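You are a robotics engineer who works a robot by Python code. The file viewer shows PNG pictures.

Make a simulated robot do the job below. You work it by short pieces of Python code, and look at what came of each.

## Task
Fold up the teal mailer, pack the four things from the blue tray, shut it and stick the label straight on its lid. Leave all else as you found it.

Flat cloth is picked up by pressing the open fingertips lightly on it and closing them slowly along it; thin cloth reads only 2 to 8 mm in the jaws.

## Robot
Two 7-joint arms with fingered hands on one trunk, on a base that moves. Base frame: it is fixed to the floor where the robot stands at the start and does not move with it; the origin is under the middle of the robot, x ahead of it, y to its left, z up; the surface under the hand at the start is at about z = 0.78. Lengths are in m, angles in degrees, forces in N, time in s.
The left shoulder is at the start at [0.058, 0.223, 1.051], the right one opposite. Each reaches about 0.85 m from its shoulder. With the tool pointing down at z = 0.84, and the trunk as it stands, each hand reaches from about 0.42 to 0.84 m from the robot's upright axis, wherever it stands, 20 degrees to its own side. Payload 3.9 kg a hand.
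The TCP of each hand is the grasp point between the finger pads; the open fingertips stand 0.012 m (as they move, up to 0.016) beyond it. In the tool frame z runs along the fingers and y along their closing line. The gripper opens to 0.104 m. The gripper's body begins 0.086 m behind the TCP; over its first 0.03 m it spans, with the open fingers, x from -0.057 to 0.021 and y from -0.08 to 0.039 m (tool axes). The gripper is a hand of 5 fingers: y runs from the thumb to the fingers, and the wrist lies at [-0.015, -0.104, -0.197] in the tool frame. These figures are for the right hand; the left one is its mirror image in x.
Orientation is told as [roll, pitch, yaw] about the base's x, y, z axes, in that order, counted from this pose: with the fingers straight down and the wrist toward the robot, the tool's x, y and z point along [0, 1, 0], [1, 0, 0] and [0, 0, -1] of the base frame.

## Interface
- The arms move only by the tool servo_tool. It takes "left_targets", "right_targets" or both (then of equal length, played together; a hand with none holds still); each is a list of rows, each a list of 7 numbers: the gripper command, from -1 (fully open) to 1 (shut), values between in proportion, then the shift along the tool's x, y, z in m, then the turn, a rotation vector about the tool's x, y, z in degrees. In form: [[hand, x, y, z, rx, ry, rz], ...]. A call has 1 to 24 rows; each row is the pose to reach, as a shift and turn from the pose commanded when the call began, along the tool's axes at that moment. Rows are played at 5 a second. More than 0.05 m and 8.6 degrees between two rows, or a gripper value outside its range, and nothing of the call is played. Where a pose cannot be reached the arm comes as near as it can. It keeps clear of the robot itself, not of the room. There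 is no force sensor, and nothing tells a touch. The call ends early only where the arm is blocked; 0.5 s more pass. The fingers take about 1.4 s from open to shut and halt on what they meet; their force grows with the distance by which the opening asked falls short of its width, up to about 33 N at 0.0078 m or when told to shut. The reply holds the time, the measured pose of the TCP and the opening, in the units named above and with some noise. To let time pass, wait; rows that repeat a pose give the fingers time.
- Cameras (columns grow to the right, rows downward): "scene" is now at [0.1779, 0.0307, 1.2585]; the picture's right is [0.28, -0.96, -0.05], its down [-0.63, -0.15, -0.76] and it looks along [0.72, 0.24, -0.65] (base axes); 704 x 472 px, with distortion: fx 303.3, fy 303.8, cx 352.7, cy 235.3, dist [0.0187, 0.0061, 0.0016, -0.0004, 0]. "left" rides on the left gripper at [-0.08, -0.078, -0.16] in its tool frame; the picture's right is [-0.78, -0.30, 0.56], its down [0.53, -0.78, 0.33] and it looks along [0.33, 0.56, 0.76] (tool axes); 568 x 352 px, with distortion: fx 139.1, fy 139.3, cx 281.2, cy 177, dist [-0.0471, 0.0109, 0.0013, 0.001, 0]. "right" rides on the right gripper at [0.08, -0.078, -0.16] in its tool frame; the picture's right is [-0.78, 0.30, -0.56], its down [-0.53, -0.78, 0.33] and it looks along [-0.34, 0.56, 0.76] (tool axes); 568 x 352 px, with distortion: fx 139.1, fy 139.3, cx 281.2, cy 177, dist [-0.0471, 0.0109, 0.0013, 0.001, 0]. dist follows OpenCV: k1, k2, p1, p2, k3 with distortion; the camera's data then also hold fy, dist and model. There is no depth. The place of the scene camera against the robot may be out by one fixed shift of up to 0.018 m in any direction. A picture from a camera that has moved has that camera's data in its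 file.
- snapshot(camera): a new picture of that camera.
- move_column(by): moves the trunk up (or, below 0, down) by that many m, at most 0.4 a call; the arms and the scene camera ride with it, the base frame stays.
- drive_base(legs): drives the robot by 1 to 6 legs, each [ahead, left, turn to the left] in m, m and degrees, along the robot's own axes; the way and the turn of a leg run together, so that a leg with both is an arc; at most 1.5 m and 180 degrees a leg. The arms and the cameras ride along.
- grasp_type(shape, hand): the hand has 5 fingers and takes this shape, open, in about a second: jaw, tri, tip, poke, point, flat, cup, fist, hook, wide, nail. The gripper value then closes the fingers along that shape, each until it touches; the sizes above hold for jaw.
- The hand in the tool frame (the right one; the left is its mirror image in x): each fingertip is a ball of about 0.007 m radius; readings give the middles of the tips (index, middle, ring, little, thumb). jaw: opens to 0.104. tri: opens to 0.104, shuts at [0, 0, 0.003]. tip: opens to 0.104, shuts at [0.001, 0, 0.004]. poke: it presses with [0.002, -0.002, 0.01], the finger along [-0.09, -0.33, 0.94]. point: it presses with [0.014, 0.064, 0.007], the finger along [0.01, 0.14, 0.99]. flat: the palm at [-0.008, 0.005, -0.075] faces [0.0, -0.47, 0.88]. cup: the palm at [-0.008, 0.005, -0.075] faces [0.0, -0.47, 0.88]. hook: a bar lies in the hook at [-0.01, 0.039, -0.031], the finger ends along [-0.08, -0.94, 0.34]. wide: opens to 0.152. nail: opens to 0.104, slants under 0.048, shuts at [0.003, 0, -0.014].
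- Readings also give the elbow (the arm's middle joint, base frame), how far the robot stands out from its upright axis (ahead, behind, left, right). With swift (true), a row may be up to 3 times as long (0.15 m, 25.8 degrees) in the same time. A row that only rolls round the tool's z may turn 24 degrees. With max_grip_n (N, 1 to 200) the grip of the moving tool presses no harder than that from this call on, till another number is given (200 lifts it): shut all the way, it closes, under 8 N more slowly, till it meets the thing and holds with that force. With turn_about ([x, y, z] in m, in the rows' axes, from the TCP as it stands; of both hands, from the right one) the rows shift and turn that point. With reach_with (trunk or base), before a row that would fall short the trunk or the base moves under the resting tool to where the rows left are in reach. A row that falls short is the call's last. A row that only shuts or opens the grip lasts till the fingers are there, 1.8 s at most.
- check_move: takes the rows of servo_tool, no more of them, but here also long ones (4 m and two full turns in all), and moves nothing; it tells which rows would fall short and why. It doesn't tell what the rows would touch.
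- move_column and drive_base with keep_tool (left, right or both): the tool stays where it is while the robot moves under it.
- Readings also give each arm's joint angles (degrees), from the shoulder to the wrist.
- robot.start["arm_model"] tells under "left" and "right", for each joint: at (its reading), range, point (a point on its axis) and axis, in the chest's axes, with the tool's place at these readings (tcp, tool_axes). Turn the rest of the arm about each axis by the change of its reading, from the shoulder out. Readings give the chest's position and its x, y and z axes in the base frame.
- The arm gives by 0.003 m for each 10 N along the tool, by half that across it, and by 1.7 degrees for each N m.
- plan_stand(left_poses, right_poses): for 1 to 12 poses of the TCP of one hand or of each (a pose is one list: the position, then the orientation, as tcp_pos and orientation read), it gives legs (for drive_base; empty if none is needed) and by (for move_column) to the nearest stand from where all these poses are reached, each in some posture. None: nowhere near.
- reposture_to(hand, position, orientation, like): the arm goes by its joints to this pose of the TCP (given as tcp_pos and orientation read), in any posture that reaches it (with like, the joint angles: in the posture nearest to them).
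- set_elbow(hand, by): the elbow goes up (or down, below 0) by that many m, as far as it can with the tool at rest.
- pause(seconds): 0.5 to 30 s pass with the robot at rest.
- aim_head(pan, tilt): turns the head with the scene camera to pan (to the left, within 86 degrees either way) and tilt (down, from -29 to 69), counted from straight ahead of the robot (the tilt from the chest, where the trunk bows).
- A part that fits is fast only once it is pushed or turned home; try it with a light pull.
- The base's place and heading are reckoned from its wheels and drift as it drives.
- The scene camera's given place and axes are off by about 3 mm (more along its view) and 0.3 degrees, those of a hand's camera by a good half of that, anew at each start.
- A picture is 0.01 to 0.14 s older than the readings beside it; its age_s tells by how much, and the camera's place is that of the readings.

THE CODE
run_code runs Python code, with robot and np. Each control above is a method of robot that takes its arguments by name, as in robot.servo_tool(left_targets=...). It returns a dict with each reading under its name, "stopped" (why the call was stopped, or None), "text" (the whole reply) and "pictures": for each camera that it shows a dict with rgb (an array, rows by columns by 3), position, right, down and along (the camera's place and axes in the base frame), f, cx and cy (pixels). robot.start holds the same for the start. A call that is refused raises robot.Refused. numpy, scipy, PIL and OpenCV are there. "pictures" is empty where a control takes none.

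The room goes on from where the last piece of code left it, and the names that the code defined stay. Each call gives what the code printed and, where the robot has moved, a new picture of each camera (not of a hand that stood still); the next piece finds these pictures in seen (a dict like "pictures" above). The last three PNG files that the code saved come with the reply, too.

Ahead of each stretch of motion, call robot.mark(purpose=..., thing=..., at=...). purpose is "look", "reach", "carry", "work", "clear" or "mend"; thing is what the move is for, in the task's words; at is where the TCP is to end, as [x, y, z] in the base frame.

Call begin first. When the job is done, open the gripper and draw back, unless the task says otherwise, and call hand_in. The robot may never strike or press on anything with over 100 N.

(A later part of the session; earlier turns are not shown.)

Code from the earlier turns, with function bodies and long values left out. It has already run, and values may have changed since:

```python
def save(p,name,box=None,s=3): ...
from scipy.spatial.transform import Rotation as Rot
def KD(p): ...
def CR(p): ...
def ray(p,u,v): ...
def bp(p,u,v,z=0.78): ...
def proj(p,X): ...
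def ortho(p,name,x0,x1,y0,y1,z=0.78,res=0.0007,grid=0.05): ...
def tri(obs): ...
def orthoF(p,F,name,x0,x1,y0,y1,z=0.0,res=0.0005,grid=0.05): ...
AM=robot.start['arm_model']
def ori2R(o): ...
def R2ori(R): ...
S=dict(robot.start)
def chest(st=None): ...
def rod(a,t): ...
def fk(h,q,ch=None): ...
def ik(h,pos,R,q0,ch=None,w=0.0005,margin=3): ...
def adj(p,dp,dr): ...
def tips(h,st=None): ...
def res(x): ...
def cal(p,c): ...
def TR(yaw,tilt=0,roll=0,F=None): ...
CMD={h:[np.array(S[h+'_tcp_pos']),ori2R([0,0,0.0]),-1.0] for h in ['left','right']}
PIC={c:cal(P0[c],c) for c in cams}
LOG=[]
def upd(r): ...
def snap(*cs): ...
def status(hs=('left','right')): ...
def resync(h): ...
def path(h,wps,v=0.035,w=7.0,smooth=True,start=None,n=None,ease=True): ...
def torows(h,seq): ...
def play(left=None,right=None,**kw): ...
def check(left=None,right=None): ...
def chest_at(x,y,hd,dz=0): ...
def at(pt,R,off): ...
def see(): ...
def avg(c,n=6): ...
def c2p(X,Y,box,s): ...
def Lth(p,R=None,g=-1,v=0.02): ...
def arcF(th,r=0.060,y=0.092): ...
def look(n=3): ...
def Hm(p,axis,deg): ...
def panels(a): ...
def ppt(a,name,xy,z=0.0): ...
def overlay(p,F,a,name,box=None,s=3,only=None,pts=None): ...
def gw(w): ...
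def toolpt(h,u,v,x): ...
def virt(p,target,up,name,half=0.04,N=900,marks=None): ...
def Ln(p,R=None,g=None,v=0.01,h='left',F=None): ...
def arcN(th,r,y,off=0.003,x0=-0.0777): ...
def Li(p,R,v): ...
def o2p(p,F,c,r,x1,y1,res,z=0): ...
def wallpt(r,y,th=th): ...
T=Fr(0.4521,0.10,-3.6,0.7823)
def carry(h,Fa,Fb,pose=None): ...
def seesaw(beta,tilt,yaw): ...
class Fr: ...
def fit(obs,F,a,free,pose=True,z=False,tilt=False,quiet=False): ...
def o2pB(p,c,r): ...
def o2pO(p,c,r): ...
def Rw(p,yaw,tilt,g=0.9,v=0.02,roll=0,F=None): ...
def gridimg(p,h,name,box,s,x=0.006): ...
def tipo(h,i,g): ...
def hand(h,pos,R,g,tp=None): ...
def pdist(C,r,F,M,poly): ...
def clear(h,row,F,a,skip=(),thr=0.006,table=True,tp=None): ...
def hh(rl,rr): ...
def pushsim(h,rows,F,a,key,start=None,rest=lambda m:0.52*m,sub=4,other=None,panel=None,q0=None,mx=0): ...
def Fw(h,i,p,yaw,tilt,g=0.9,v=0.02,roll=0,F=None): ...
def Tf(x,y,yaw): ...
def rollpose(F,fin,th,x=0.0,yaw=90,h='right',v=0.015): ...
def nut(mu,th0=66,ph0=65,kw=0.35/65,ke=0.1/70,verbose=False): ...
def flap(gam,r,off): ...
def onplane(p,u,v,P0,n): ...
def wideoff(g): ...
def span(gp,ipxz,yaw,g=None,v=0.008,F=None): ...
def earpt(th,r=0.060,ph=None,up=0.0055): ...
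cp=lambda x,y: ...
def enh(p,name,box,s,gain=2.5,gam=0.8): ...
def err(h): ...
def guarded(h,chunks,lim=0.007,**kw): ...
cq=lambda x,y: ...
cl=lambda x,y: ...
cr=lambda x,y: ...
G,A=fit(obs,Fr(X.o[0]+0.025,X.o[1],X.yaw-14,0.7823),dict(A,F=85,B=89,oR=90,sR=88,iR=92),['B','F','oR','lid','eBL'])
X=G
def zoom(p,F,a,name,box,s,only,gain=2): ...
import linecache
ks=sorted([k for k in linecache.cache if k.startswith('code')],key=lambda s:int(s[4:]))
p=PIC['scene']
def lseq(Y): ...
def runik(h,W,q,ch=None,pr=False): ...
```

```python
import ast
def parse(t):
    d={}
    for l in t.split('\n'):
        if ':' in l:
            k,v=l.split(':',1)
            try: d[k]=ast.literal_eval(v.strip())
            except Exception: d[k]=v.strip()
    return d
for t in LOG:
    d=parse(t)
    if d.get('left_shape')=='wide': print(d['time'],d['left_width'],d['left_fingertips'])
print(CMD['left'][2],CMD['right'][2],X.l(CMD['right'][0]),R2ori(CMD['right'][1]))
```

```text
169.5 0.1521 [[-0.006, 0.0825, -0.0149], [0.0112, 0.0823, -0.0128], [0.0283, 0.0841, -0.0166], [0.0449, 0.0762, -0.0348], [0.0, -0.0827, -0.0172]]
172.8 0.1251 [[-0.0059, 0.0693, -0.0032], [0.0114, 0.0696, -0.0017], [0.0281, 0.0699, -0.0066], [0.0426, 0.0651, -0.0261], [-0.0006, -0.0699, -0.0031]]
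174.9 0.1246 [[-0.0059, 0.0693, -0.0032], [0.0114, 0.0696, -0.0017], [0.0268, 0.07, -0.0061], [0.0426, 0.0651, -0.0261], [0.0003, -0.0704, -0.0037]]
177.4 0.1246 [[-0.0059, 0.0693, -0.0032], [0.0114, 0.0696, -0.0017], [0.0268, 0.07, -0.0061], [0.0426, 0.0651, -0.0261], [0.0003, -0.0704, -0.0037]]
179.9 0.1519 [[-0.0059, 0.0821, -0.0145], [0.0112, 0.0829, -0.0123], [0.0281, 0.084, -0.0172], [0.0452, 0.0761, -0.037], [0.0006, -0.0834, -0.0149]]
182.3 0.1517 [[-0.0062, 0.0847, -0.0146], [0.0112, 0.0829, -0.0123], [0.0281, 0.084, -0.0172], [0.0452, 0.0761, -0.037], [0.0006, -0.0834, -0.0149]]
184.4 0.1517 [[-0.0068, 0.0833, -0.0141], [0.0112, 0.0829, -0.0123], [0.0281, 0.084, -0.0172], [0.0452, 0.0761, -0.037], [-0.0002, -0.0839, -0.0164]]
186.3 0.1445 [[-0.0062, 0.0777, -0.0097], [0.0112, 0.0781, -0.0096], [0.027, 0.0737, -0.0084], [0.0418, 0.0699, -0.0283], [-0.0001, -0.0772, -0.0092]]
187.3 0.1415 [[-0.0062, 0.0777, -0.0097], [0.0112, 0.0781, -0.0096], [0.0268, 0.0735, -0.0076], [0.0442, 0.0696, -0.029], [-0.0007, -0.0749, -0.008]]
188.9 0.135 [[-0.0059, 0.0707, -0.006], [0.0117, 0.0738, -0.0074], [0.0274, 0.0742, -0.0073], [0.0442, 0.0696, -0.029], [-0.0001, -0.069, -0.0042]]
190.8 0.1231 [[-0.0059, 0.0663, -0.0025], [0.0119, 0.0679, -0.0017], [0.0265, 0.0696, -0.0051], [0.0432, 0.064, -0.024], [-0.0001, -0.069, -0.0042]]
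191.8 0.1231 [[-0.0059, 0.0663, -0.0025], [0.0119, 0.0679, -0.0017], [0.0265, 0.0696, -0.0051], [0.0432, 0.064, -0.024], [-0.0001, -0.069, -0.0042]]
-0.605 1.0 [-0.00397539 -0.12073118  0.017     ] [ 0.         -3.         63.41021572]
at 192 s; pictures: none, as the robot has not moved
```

```python
_torows=torows
def g2cmd(h,g):
    return float(np.clip(1-(1-g)*0.104/0.152 if S[h+'_shape']=='wide' else g,-1,1))
def torows(h,rows):
    out=_torows(h,[(r[0],r[1],g2cmd(h,r[2])) for r in rows]); return out
CMD['left'][2]=1-(1+0.605)*0.152/0.104; print(CMD['left'][2],g2cmd('left',CMD['left'][2]))
Y=Tf(0.112,-0.09,27)
x0=T.l(X.o); yt0=X.yaw-T.yaw
def Fi(f): return Tf(x0[0]+(0.112-x0[0])*f+0.012*np.sin(np.pi*f),x0[1]+(-0.09-x0[1])*f,yt0+(27-yt0)*f)
Rm=(np.array(S['right_tcp_pos'])+[0,0,-0.0008],CMD['right'][1],1.0)
N=17
fs=(1-np.cos(np.linspace(0,np.pi,N+1)[1:]))/2*0.6+np.linspace(0,1,N+1)[1:]*0.4
rr=[Rm,Rm]+[(*carry('right',X,Fi(f),Rm),1.0) for f in fs]; Fs=[X,X]+[Fi(f) for f in fs]
wl=[(CMD['left'][0]+[0,0,0.055],CMD['left'][1],CMD['left'][2],0.03)]
rl=path('left',wl,n=3,ease=False)
pre=Fw('left',4,(-0.106,0.172,0.097),0,0,-0.95,F=Y)
mid=Fw('left',4,(-0.135,0.13,0.115),12,3,-1.1,F=Fi(0.5))
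rl+=path('left',[mid,pre],start=rl[-1],n=len(rr)-3)
for a_,b_,F in zip(rl,rr,Fs):
    print(F.l(a_[0]).round(3),T.l(a_[0]).round(3),clear('left',a_,F,A,thr=0.02),hh(a_,b_))
_=check(left=rl,right=rr)
```

```text
-1.3457692307692306 -0.605
[-0.075  0.087  0.072] [0.09  0.188 0.072] [] cam-idx0.00 135
[-0.075  0.087  0.091] [0.09  0.188 0.091] [] cam-palm 147
[-0.076  0.092  0.109] [0.09  0.188 0.109] [] cam-palm 165
[-0.078  0.094  0.11 ] [0.086 0.183 0.11 ] [] cam-palm 169
[-0.08   0.092  0.112] [0.079 0.173 0.112] [] cam-palm 172
[-0.083  0.093  0.115] [0.072 0.164 0.115] [] cam-palm 177
[-0.085  0.096  0.117] [0.065 0.154 0.117] [] cam-palm 184
[-0.087  0.101  0.119] [0.059 0.145 0.119] [] cam-palm 191
[-0.088  0.109  0.119] [0.052 0.135 0.119] [] cam-palm 198
[-0.086  0.118  0.117] [0.046 0.125 0.117] [] cam-palm 205
[-0.083  0.128  0.115] [0.039 0.115 0.115] [] cam-idx0.00 212
[-0.079  0.138  0.113] [0.033 0.105 0.113] [] cam-idx0.00 218
[-0.073  0.147  0.111] [0.026 0.096 0.111] [] cam-idx0.00 223
[-0.066  0.155  0.109] [0.02  0.086 0.109] [] cam-idx0.00 227
[-0.06   0.161  0.106] [0.014 0.076 0.106] [] cam-idx0.00 230
[-0.055  0.165  0.104] [0.007 0.066 0.104] [] cam-idx0.00 232
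[-0.052  0.168  0.102] [0.001 0.056 0.102] [] cam-idx0.00 233
[-0.051  0.169  0.1  ] [-0.005  0.046  0.1  ] [] cam-idx0.00 233
[-0.047  0.172  0.099] [-0.008  0.042  0.099] [] cam-idx0.00 234
every row is in reach
left fingertips at the last pose, as now bent (base frame): [[0.509, 0.163, 0.884], [0.503, 0.179, 0.883], [0.498, 0.195, 0.886], [0.487, 0.207, 0.905], [0.382, 0.115, 0.885]]
right fingertips at the last pose, as now bent (base frame): [[0.591, -0.1, 0.804], [0.605, -0.093, 0.803], [0.618, -0.086, 0.807], [0.63, -0.077, 0.818], [0.603, -0.114, 0.805]]
at 192 s; pictures: scene
```

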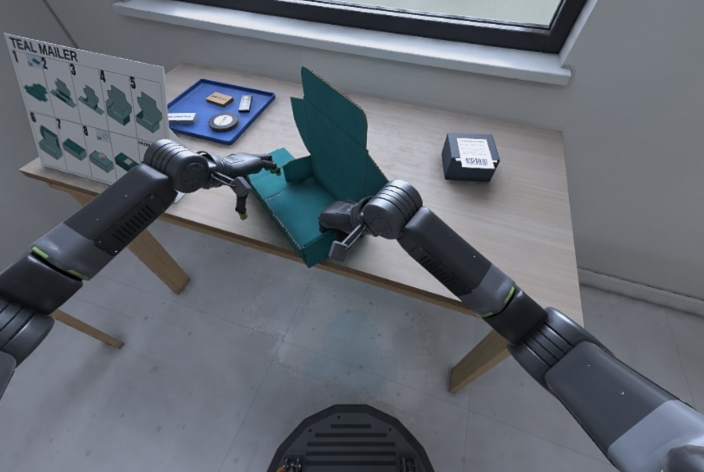

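```python
pe,Re,_=rr[-1]
Rt=Rot.from_rotvec(Y.R[:,0]*np.radians(-7)).as_matrix()@Re
rr2=rr+path('right',[(pe+[0,0,-0.0055],Rt,1.0)],start=rr[-1],n=3,ease=False)
robot.mark(purpose='carry',thing='teal mailer: turn it so the left side wall overhangs',at=rr2[-1][0].tolist())
play(left=rl,right=rr2); status(); look()
print(Y.l(tips('left')).round(3),Y.l(tips('right')).round(3),S['right_fingertips'])
overlay(PIC['scene'],Y,A,'a.png',(220,50,520,320),4)
overlay(PIC['left'],Y,A,'b.png',(200,0,568,300),3.2)
overlay(PIC['right'],Y,A,'c.png',(190,60,400,280),5)
```

```text
left B [-0.1364  0.1005  0.1026] ori [-0.3, -0.1, 23.4] err [-2.4  0.5  1.3] 0.3 deg w 0.1003 wide q [50.1, 28.4, -55.4, 117.4, 22.5, -102.4, 66.7]
right B [-0.054  -0.1828  0.0277] ori [1.2, 3.1, 125.2] err [-1.3  2.6  7.8] 0.8 deg w 0.0091 jaw q [63.1, 20.8, -47.2, 47.5, 83.1, -94.6, -92.1]
t 196.7 stopped None chest [0.0102, -0.0848, 1.1593]
[[ 0.008  0.168  0.097]
 [ 0.009  0.185  0.097]
 [ 0.009  0.201  0.101]
 [ 0.007  0.216  0.119]
 [-0.108  0.174  0.099]] [[-0.014 -0.109  0.022]
 [ 0.003 -0.106  0.023]
 [ 0.02  -0.105  0.025]
 [ 0.034 -0.101  0.037]
 [-0.003 -0.124  0.025]] [[0.0069, 0.0112, 0.0029], [-0.0105, 0.0104, 0.0016], [-0.0277, 0.0079, -0.0007], [-0.0416, 0.0087, -0.013], [-0.0009, -0.0064, 0.0008]]
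at 197 s; pictures: scene, right, left, a.png, b.png, c.png
```

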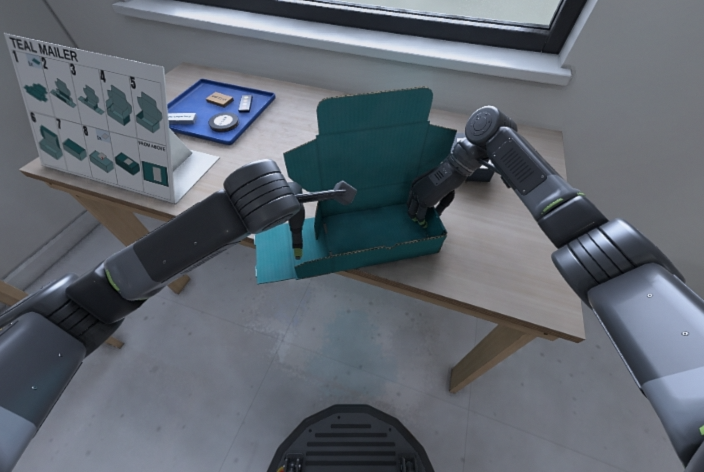

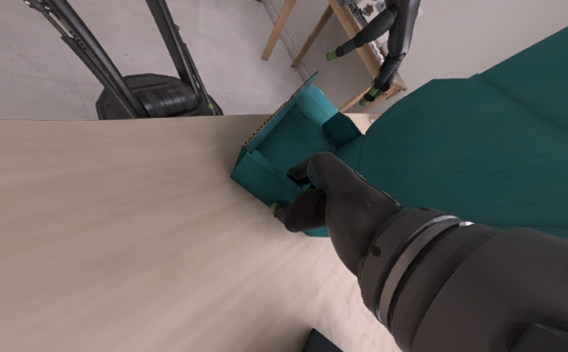

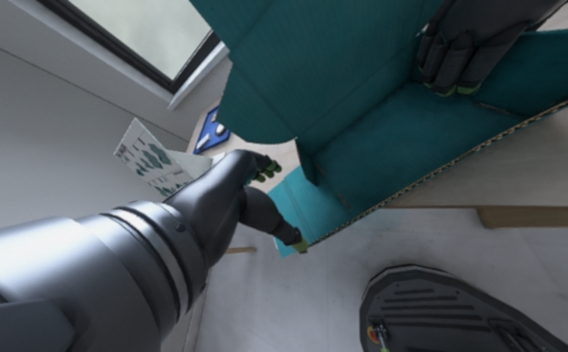

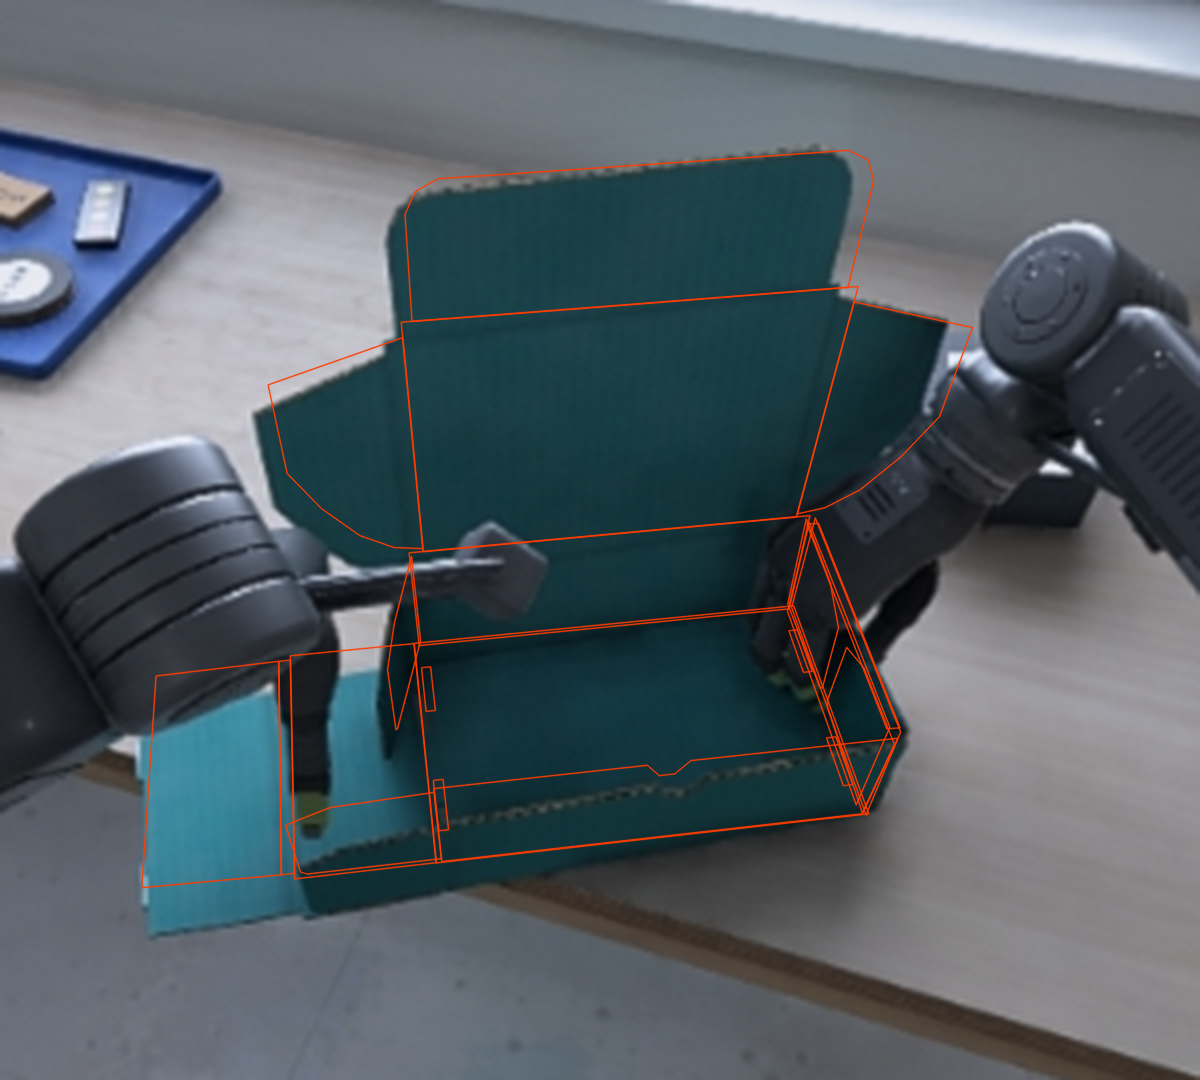

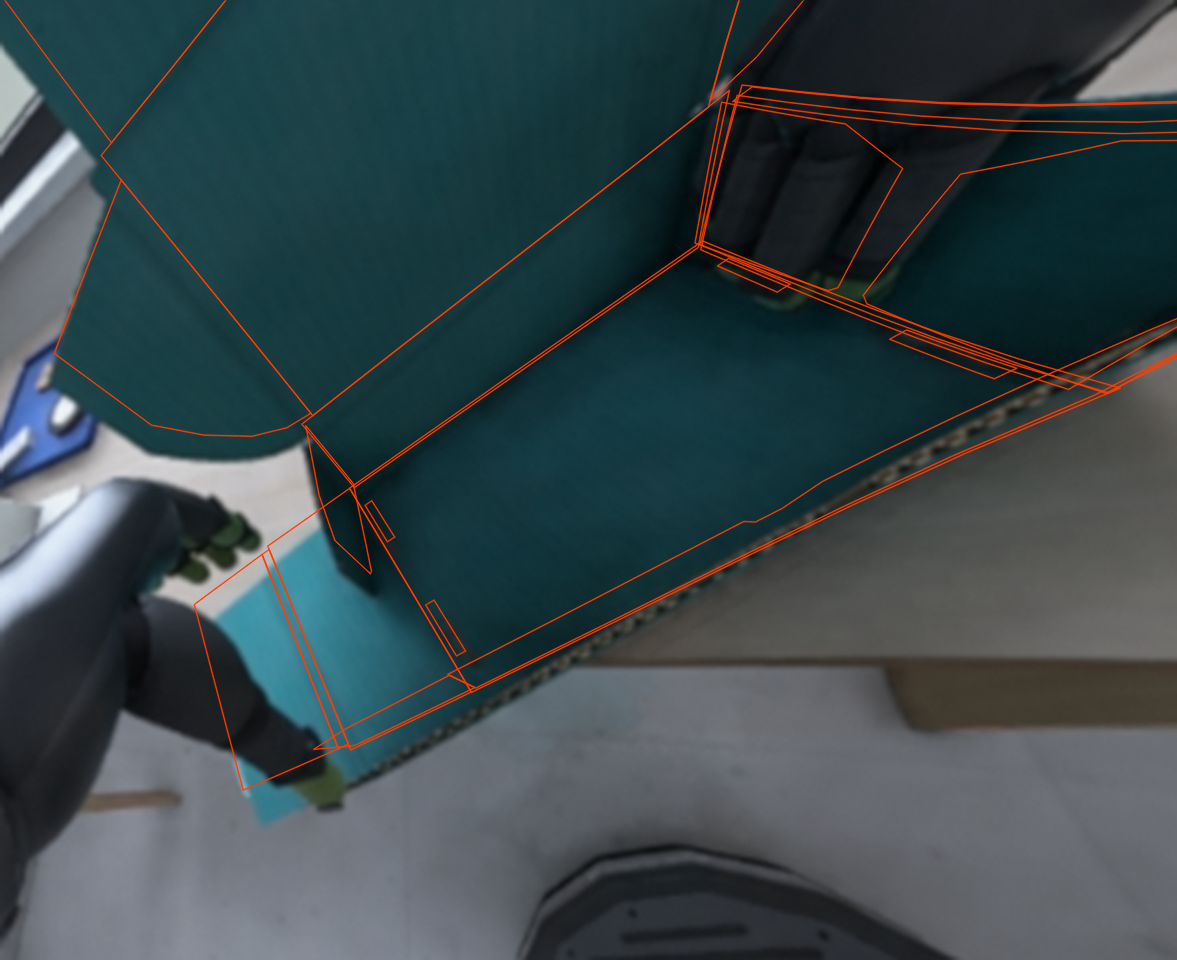

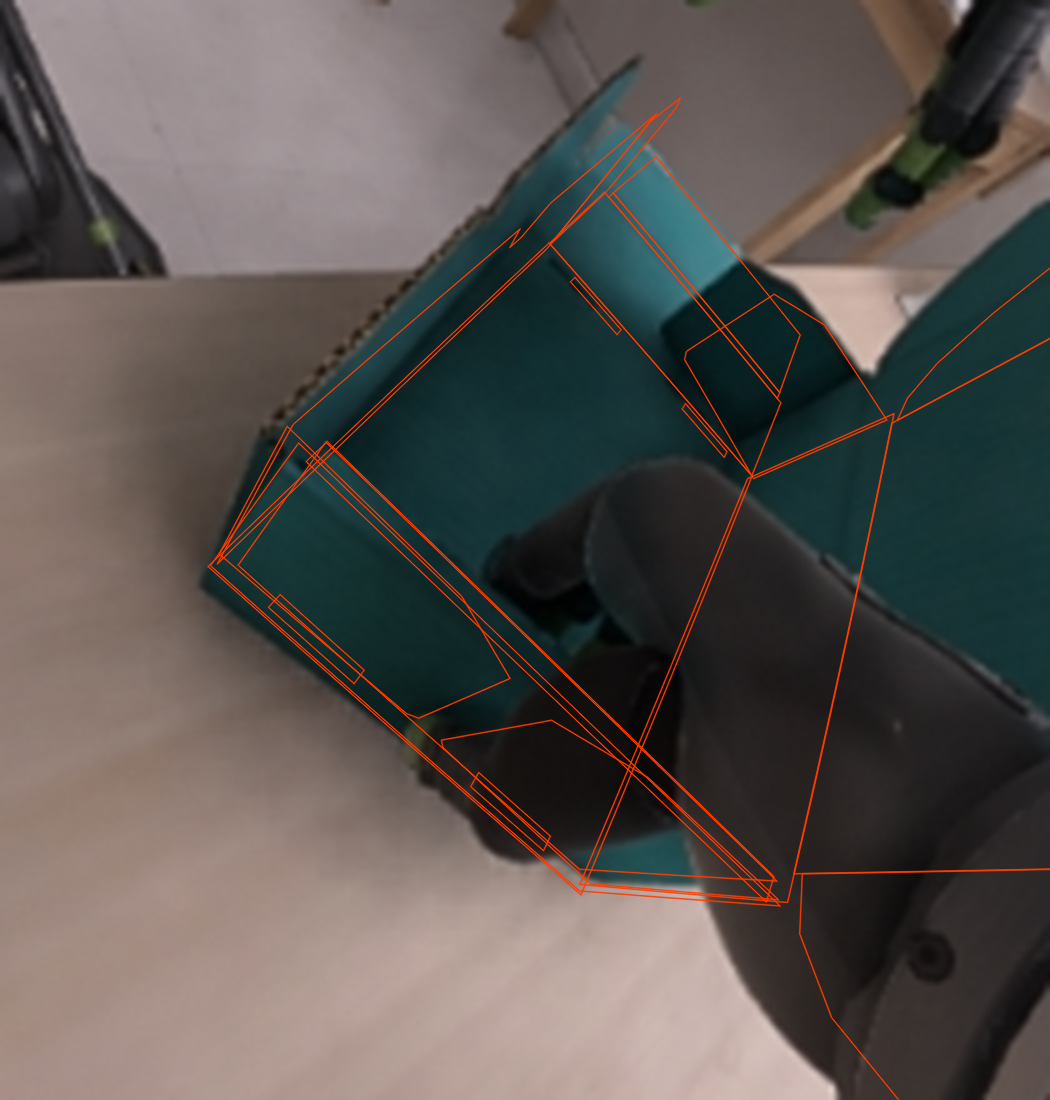

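```python
p=PIC['scene']; cq=lambda x,y:c2p(x,y,(220,50),4)
pl=PIC['left']; cl=lambda x,y:c2p(x,y,(200,0),3.2)
pr=PIC['right']; cr=lambda x,y:c2p(x,y,(190,60),5)
obs=[(p,cq(150,936),'iL',(-0.0735,0.2755)),(p,cq(299,868),'eFL',(-0.1355,0.1916)),(p,cq(253,413),'dL',(0.279,0.175)),(p,cq(948,321),'dR',(0.279,-0.175)),(p,cq(838,287),'lid',(0.3085,-0.109)),(p,cq(880,812),'base',(-0.079,-0.121,-0.003)),(p,cq(384,759),'eBL',(0.0855,0.1916)),
(pl,cl(262,827),'iL',(-0.0735,0.2755)),(pl,cl(375,595),'eBL',(0.0855,0.1916)),(pl,cl(53,378),'dL',(0.279,0.175)),
(pr,cr(201,584),'base',(-0.079,-0.121,-0.003)),(pr,cr(638,58),'eFL',(-0.1355,0.1916)),(pr,cr(662,325),'eBL',(0.0855,0.1916)),(pr,cr(738,262),'eBL',(0.1355,0.1916)),(pr,cr(582,885),'base',(0.079,-0.121,-0.003))]
G,A2=fit(obs,Y,A,['B','F','lid','eBL'],z=True,tilt=True)
G,A2=fit(obs,Y,A,['B','F','lid','eBL'])
X=G;A=A2
print(X.l(tips('left')).round(3),X.l(tips('right')).round(3))
overlay(PIC['scene'],X,A,'a.png',(220,50,520,320),4)
overlay(PIC['left'],X,A,'b.png',(200,0,568,300),3.2)
for q in [(-0.079,0.12),(0.079,0.12),(-0.012,0.262),(0.074,0.276)]: print(q,T.l(X.w((*q,0))).round(3))
```

```text
pose [5.519e-01 7.000e-04 7.819e-01] T [ 0.1058 -0.0928 -0.0004] yaw 27.49 pitch -1.7 roll -0.0 {'B': 91.3, 'F': 77.7, 'lid': -0.6, 'eBL': 70.0} res [-0.3, -1.8, 0.1, 0.4, 1.0, -1.1, 0.8, -0.3, 0.3, -1.2, -0.6, -0.4, 0.7, -0.2, -0.5, 1.4, 0.1, 2.2, -0.4, 1.7, -0.4, 0.6, -0.2, 0.9, 0.1, 0.9, 1.1, 1.0, -0.7, -0.5]
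pose [0.5518 0.001  0.7823] T [ 0.1057 -0.0926  0.    ] yaw 27.40 pitch 0.0 roll 0.0 {'B': 91.6, 'F': 79.8, 'lid': -2.2, 'eBL': 70.3} res [-0.2, -1.5, -0.0, 0.6, 0.8, -1.4, 1.8, -0.5, 1.2, -1.5, -0.9, 0.2, 0.7, -0.3, -0.2, 1.1, 0.1, 2.1, -2.1, 1.5, -0.7, 0.8, -0.6, 1.8, 0.2, 0.8, 0.7, 0.4, 0.3, -0.6]
[[ 0.027  0.166  0.097]
 [ 0.028  0.183  0.097]
 [ 0.03   0.199  0.101]
 [ 0.029  0.214  0.119]
 [-0.089  0.18   0.099]] [[-0.015 -0.109  0.022]
 [ 0.002 -0.107  0.023]
 [ 0.02  -0.107  0.025]
 [ 0.034 -0.104  0.037]
 [-0.005 -0.125  0.025]]
(-0.079, 0.12) [-0.024 -0.03   0.   ]
(0.079, 0.12) [0.112 0.051 0.   ]
(-0.012, 0.262) [-0.04   0.126  0.   ]
(0.074, 0.276) [0.027 0.182 0.   ]
at 197 s; pictures: a.png, b.png
```

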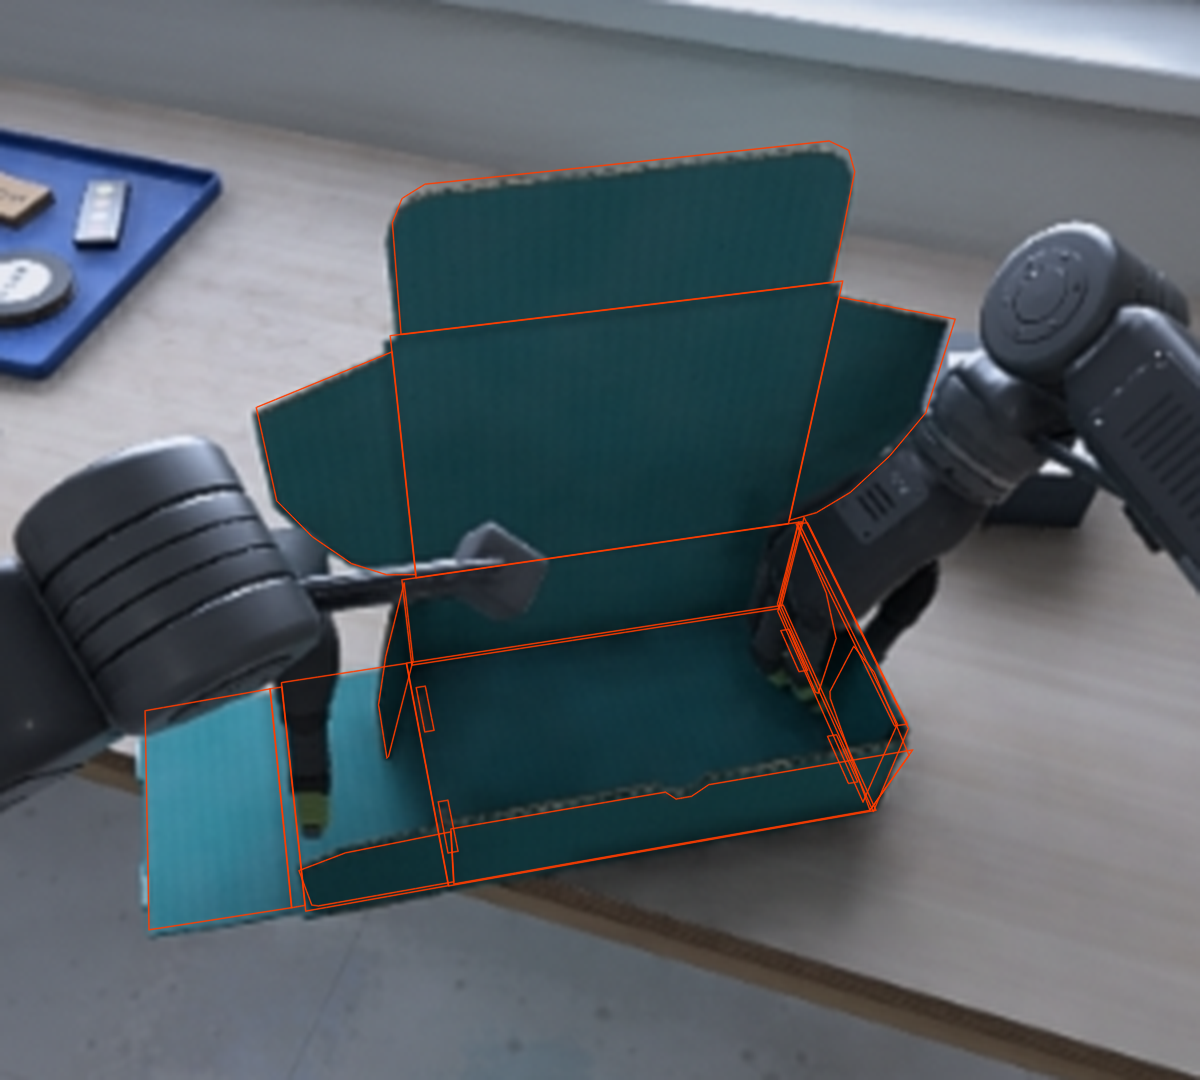

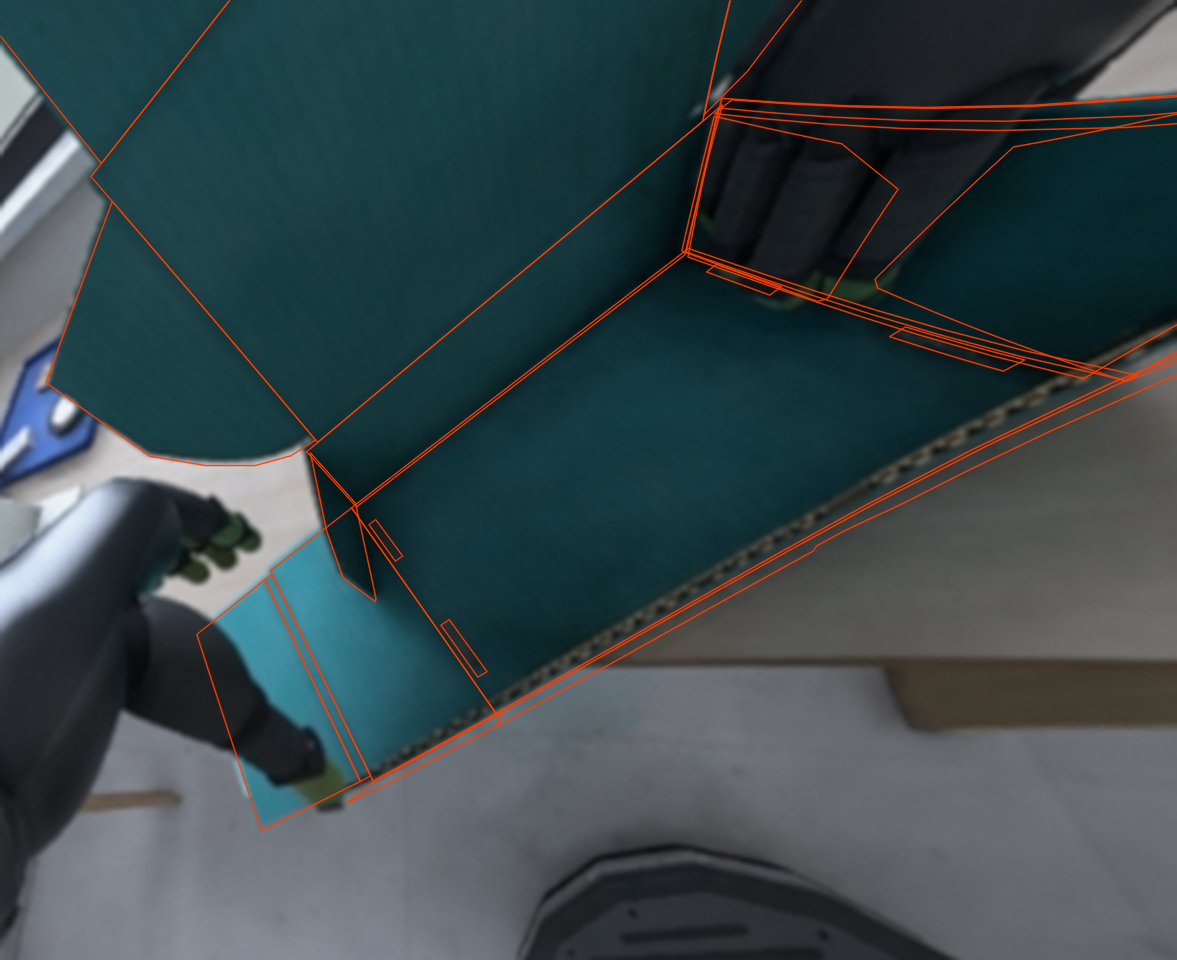

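```python
obs2=obs+[(p,cq(676,792),'F',(-0.1435,0.0,-0.0015)),(p,cq(903,739),'F',(-0.1545,-0.117,-0.0015)),(pr,cr(264,427),'F',(-0.1545,-0.117,-0.0015))]
G,A2=fit(obs2,X,A,['B','F','lid','eBL','eFL'],z=True,tilt=True)
G,A2=fit(obs2,X,A,['B','F','lid','eBL','eFL'])
X=G;A=A2
overlay(PIC['left'],X,A,'b.png',(200,0,568,300),3.2)
overlay(PIC['right'],X,A,'c.png',(190,60,400,280),5)
def earpair(tx,ty,fx,z=0.047,v=0.015,yaw=0):
    s=(fx-tx)/2; g=1-2*(2*s-0.015)/0.104
    return (X.w(((tx+fx)/2,ty,z+0.003)),TR(yaw,0,0,X),g,v)
we=[earpair(-0.106,0.172,0.012,0.085,0.02),earpair(-0.102,0.171,0.015,0.049,0.022),earpair(-0.064,0.168,0.022,v=0.02),earpair(-0.040,0.153,0.027,v=0.016),earpair(-0.028,0.129,0.027,v=0.016),earpair(-0.031,0.100,0.031,v=0.016),earpair(-0.047,0.077,0.046,v=0.014),earpair(-0.068,0.067,0.064,v=0.008)]
re_=path('left',we); print(len(re_))
a=pushsim('left',re_,X,dict(A,eBL=200),'eFL',other=CMD['right'])
a=pushsim('left',re_,X,dict(A,eFL=200),'eBL',mx=140)
```

```text
pose [0.5517 0.0014 0.7812] T [ 0.1056 -0.0922 -0.0011] yaw 27.39 pitch -1.2 roll 0.0 {'B': 91.0, 'F': 83.1, 'lid': -0.7, 'eBL': 70.5, 'eFL': -3.9} res [-0.5, -1.8, -0.2, 0.6, 0.8, -1.3, 0.7, -0.1, 0.2, -1.1, -1.0, 0.0, 0.7, -0.2, -0.6, 1.1, 0.1, 2.1, -0.6, 1.7, -0.4, 0.5, -0.4, 1.4, 0.1, 0.9, 1.1, 1.1, -0.7, -0.8, 1.3, -0.4, 1.5, 0.6, 0.7, 0.0]
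pose [0.5516 0.0013 0.7823] T [ 0.1055 -0.0923  0.    ] yaw 27.31 pitch 0.0 roll 0.0 {'B': 91.6, 'F': 84.6, 'lid': -2.3, 'eBL': 70.6, 'eFL': -4.0} res [-0.5, -1.7, -0.2, 0.7, 0.7, -1.5, 1.7, -0.4, 1.1, -1.4, -1.1, 0.3, 0.7, -0.3, -0.5, 1.0, 0.1, 2.1, -2.3, 1.6, -0.6, 0.5, -0.6, 1.7, 0.2, 0.8, 0.7, 0.4, 0.3, -0.8, 1.2, -0.3, 1.4, 0.8, 0.6, 0.2]
14
0 [-0.038  0.173  0.093] eFL -4 th1.00 d19 at(-0.173,0.175,-0.006) [] cam-idx0.00 229 ik0 [  49   27  -56  117   21 -104   69]
1 [-0.046  0.172  0.078] eFL -4 th1.00 d10 at(-0.158,0.173,-0.016) [] cam-idx0.00 219 ik0 [  47   27  -58  117   18 -104   71]
2 [-0.044  0.171  0.056] eFL -4 th0.89 d2 at(-0.147,0.172,-0.013) [] cam-idx0.00 206 ik0 [  46   27  -59  116   16 -101   72]
3 [-0.033  0.17   0.051] eFL 15 th0.78 d0 at(-0.151,0.168,-0.012) [] cam-idx0.00 198 ik0 [ 46  27 -59 113  16 -99  71]
4 [-0.02   0.167  0.05 ] eFL 37 th0.78 d0 at(-0.148,0.170,-0.013) [] cam-idx0.00 191 ik0 [ 47  26 -59 110  17 -97  70]
5 [-0.009  0.155  0.05 ] eFL 58 th0.78 d0 at(-0.146,0.170,-0.012) [] cam-idx0.00 178 ik0 [ 48  24 -59 107  17 -96  69]
6 [-0.003  0.141  0.05 ] eFL 77 th0.78 d0 at(-0.145,0.169,-0.013) [] cam-idx0.00 165 ik0 [ 49  22 -60 104  16 -96  69]
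7 [-0.     0.125  0.05 ] eFL 95 th0.72 d1 at(-0.150,0.169,-0.013) [] cam-idx0.00 153 ik0 [ 50  19 -60 101  16 -96  70]
8 [-0.     0.109  0.05 ] eFL 112 th0.72 d0 at(-0.150,0.168,-0.012) [] cam-palm 141 ik0 [ 51  17 -61  99  15 -96  70]
9 [-0.     0.094  0.05 ] eFL 129 th0.78 d1 at(-0.145,0.169,-0.013) [] cam-palm 130 ik0 [ 52  14 -62  97  14 -96  70]
10 [-0.     0.081  0.05 ] eFL 144 th0.78 d0 at(-0.147,0.171,-0.012) [] cam-palm 121 ik0 [ 52  12 -62  94  14 -96  71]
11 [-0.001  0.074  0.05 ] eFL 157 th1.00 d1 at(-0.126,0.168,-0.011) [] cam-palm 117 ik0 [ 53  11 -62  93  14 -96  71]
12 [-0.002  0.069  0.05 ] eFL 169 th1.00 d1 at(-0.127,0.168,-0.011) [] cam-palm 115 ik0 [ 53  10 -62  93  13 -96  71]
13 [-0.002  0.067  0.05 ] eFL 174 th1.00 d1 at(-0.127,0.168,-0.011) ['B:ring0.83 5'] cam-palm 113 ik0 [ 53  10 -63  92  13 -96  71]
0 [-0.038  0.173  0.093] eBL 71 idx1.00 d32 at(0.172,0.186,-0.027) []  ik0 [  49   27  -56  117   21 -104   69]
1 [-0.046  0.172  0.078] eBL 71 idx1.00 d23 at(0.157,0.194,-0.026) []  ik0 [  47   27  -58  117   18 -104   71]
2 [-0.044  0.171  0.056] eBL 71 idx0.94 d15 at(0.140,0.192,-0.025) []  ik0 [  46   27  -59  116   16 -101   72]
3 [-0.033  0.17   0.051] eBL 71 idx0.89 d14 at(0.140,0.187,-0.025) []  ik0 [ 46  27 -59 113  16 -99  71]
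4 [-0.02   0.167  0.05 ] eBL 71 idx0.83 d13 at(0.144,0.180,-0.024) []  ik0 [ 47  26 -59 110  17 -97  70]
5 [-0.009  0.155  0.05 ] eBL 71 idx0.78 d4 at(0.148,0.171,-0.015) []  ik0 [ 48  24 -59 107  17 -96  69]
6 [-0.003  0.141  0.05 ] eBL 83 idx0.78 d0 at(0.147,0.163,-0.011) []  ik0 [ 49  22 -60 104  16 -96  69]
7 [-0.     0.125  0.05 ] eBL 103 idx0.78 d0 at(0.147,0.159,-0.011) []  ik0 [ 50  19 -60 101  16 -96  70]
8 [-0.     0.109  0.05 ] eBL 124 idx0.78 d0 at(0.147,0.160,-0.012) []  ik0 [ 51  17 -61  99  15 -96  70]
9 [-0.     0.094  0.05 ] eBL 141 idx0.78 d0 at(0.147,0.164,-0.011) []  ik0 [ 52  14 -62  97  14 -96  70]
10 [-0.     0.081  0.05 ] eBL 156 idx0.83 d1 at(0.143,0.169,-0.012) []  ik0 [ 52  12 -62  94  14 -96  71]
11 [-0.001  0.074  0.05 ] eBL 165 idx0.83 d0 at(0.144,0.172,-0.011) []  ik0 [ 53  11 -62  93  14 -96  71]
12 [-0.002  0.069  0.05 ] eBL 173 idx0.83 d1 at(0.144,0.174,-0.011) []  ik0 [ 53  10 -62  93  13 -96  71]
13 [-0.002  0.067  0.05 ] eBL 176 idx0.83 d0 at(0.144,0.175,-0.011) ['B:ring0.83 5']  ik0 [ 53  10 -63  92  13 -96  71]
at 197 s; pictures: b.png, c.png
```

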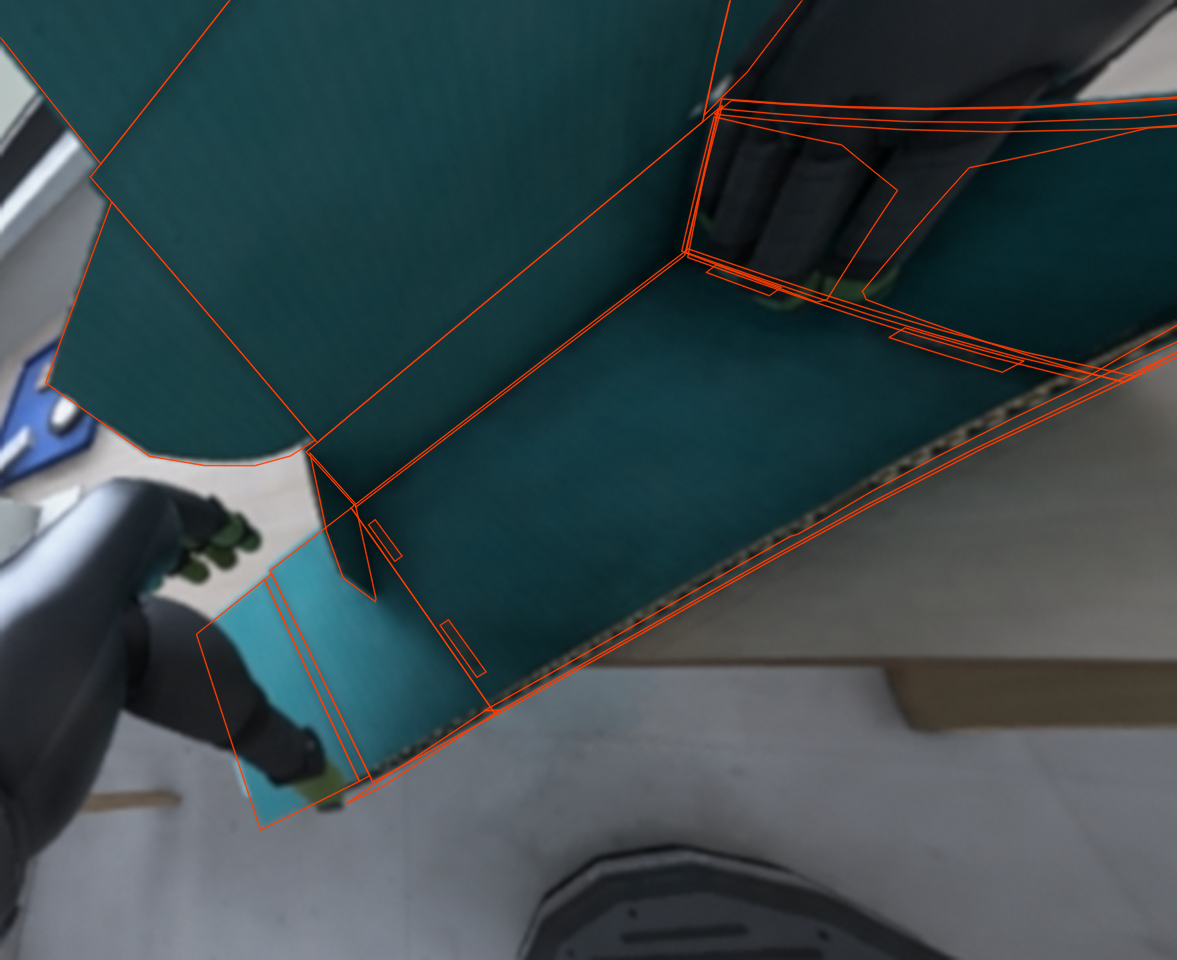

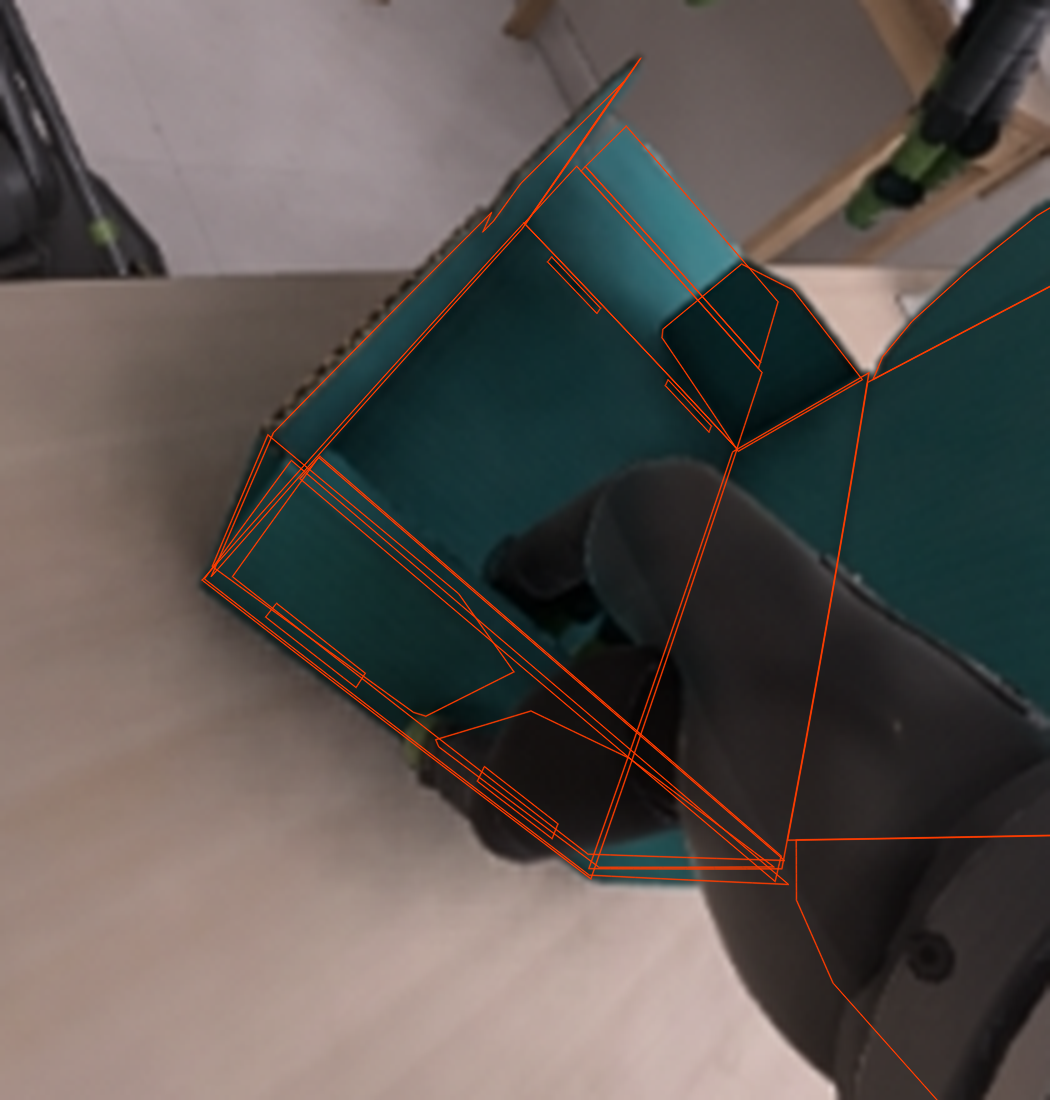

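```python
we=[earpair(-0.111,0.170,0.008,0.083,0.02),earpair(-0.107,0.168,0.013,0.046,0.022),earpair(-0.066,0.166,0.021,0.044,v=0.018),earpair(-0.042,0.152,0.027,0.044,v=0.014),earpair(-0.030,0.130,0.028,0.044,v=0.014)]
re_=path('left',we); print(len(re_),[round(r[2],2) for r in re_])
robot.mark(purpose='work',thing='teal mailer: left ears',at=we[-1][0].tolist())
play(left=re_); status(); look()
print(X.l(tips('left')).round(3),X.l(tips('right')).round(3))
a=dict(A,eFL=88,eBL=96)
overlay(PIC['scene'],X,a,'a.png',(220,50,520,320),4)
overlay(PIC['left'],X,a,'b.png',(200,0,568,300),3.2)
overlay(PIC['right'],X,a,'c.png',(190,60,400,280),5)
```

```text
9 [-0.97, -1.0, -1.01, -0.84, -0.5, -0.23, -0.01, 0.12, 0.17]
left B [-0.1001  0.0612  0.0487] ori [-0.1, 0.2, 27.3] err [-1.4 -1.5 -0.6] 0.2 deg w 0.0445 wide q [49.6, 20.1, -60.1, 102.8, 15.6, -96.5, 69.8]
right B [-0.0519 -0.1839  0.0287] ori [1.2, 3.5, 125.5] err [1.1 2.1 8.8] 0.4 deg w 0.0083 jaw q [63.2, 20.9, -47.3, 47.7, 82.8, -94.6, -92.1]
t 199.1 stopped None chest [0.0113, -0.0853, 1.1593]
[[ 0.028  0.124  0.043]
 [ 0.026  0.14   0.042]
 [ 0.028  0.157  0.046]
 [ 0.029  0.171  0.058]
 [-0.032  0.13   0.044]] [[-0.016 -0.11   0.023]
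 [ 0.005 -0.109  0.024]
 [ 0.021 -0.107  0.027]
 [ 0.035 -0.105  0.037]
 [-0.002 -0.128  0.025]]
at 199 s; pictures: scene, left, a.png, b.png, c.png
```

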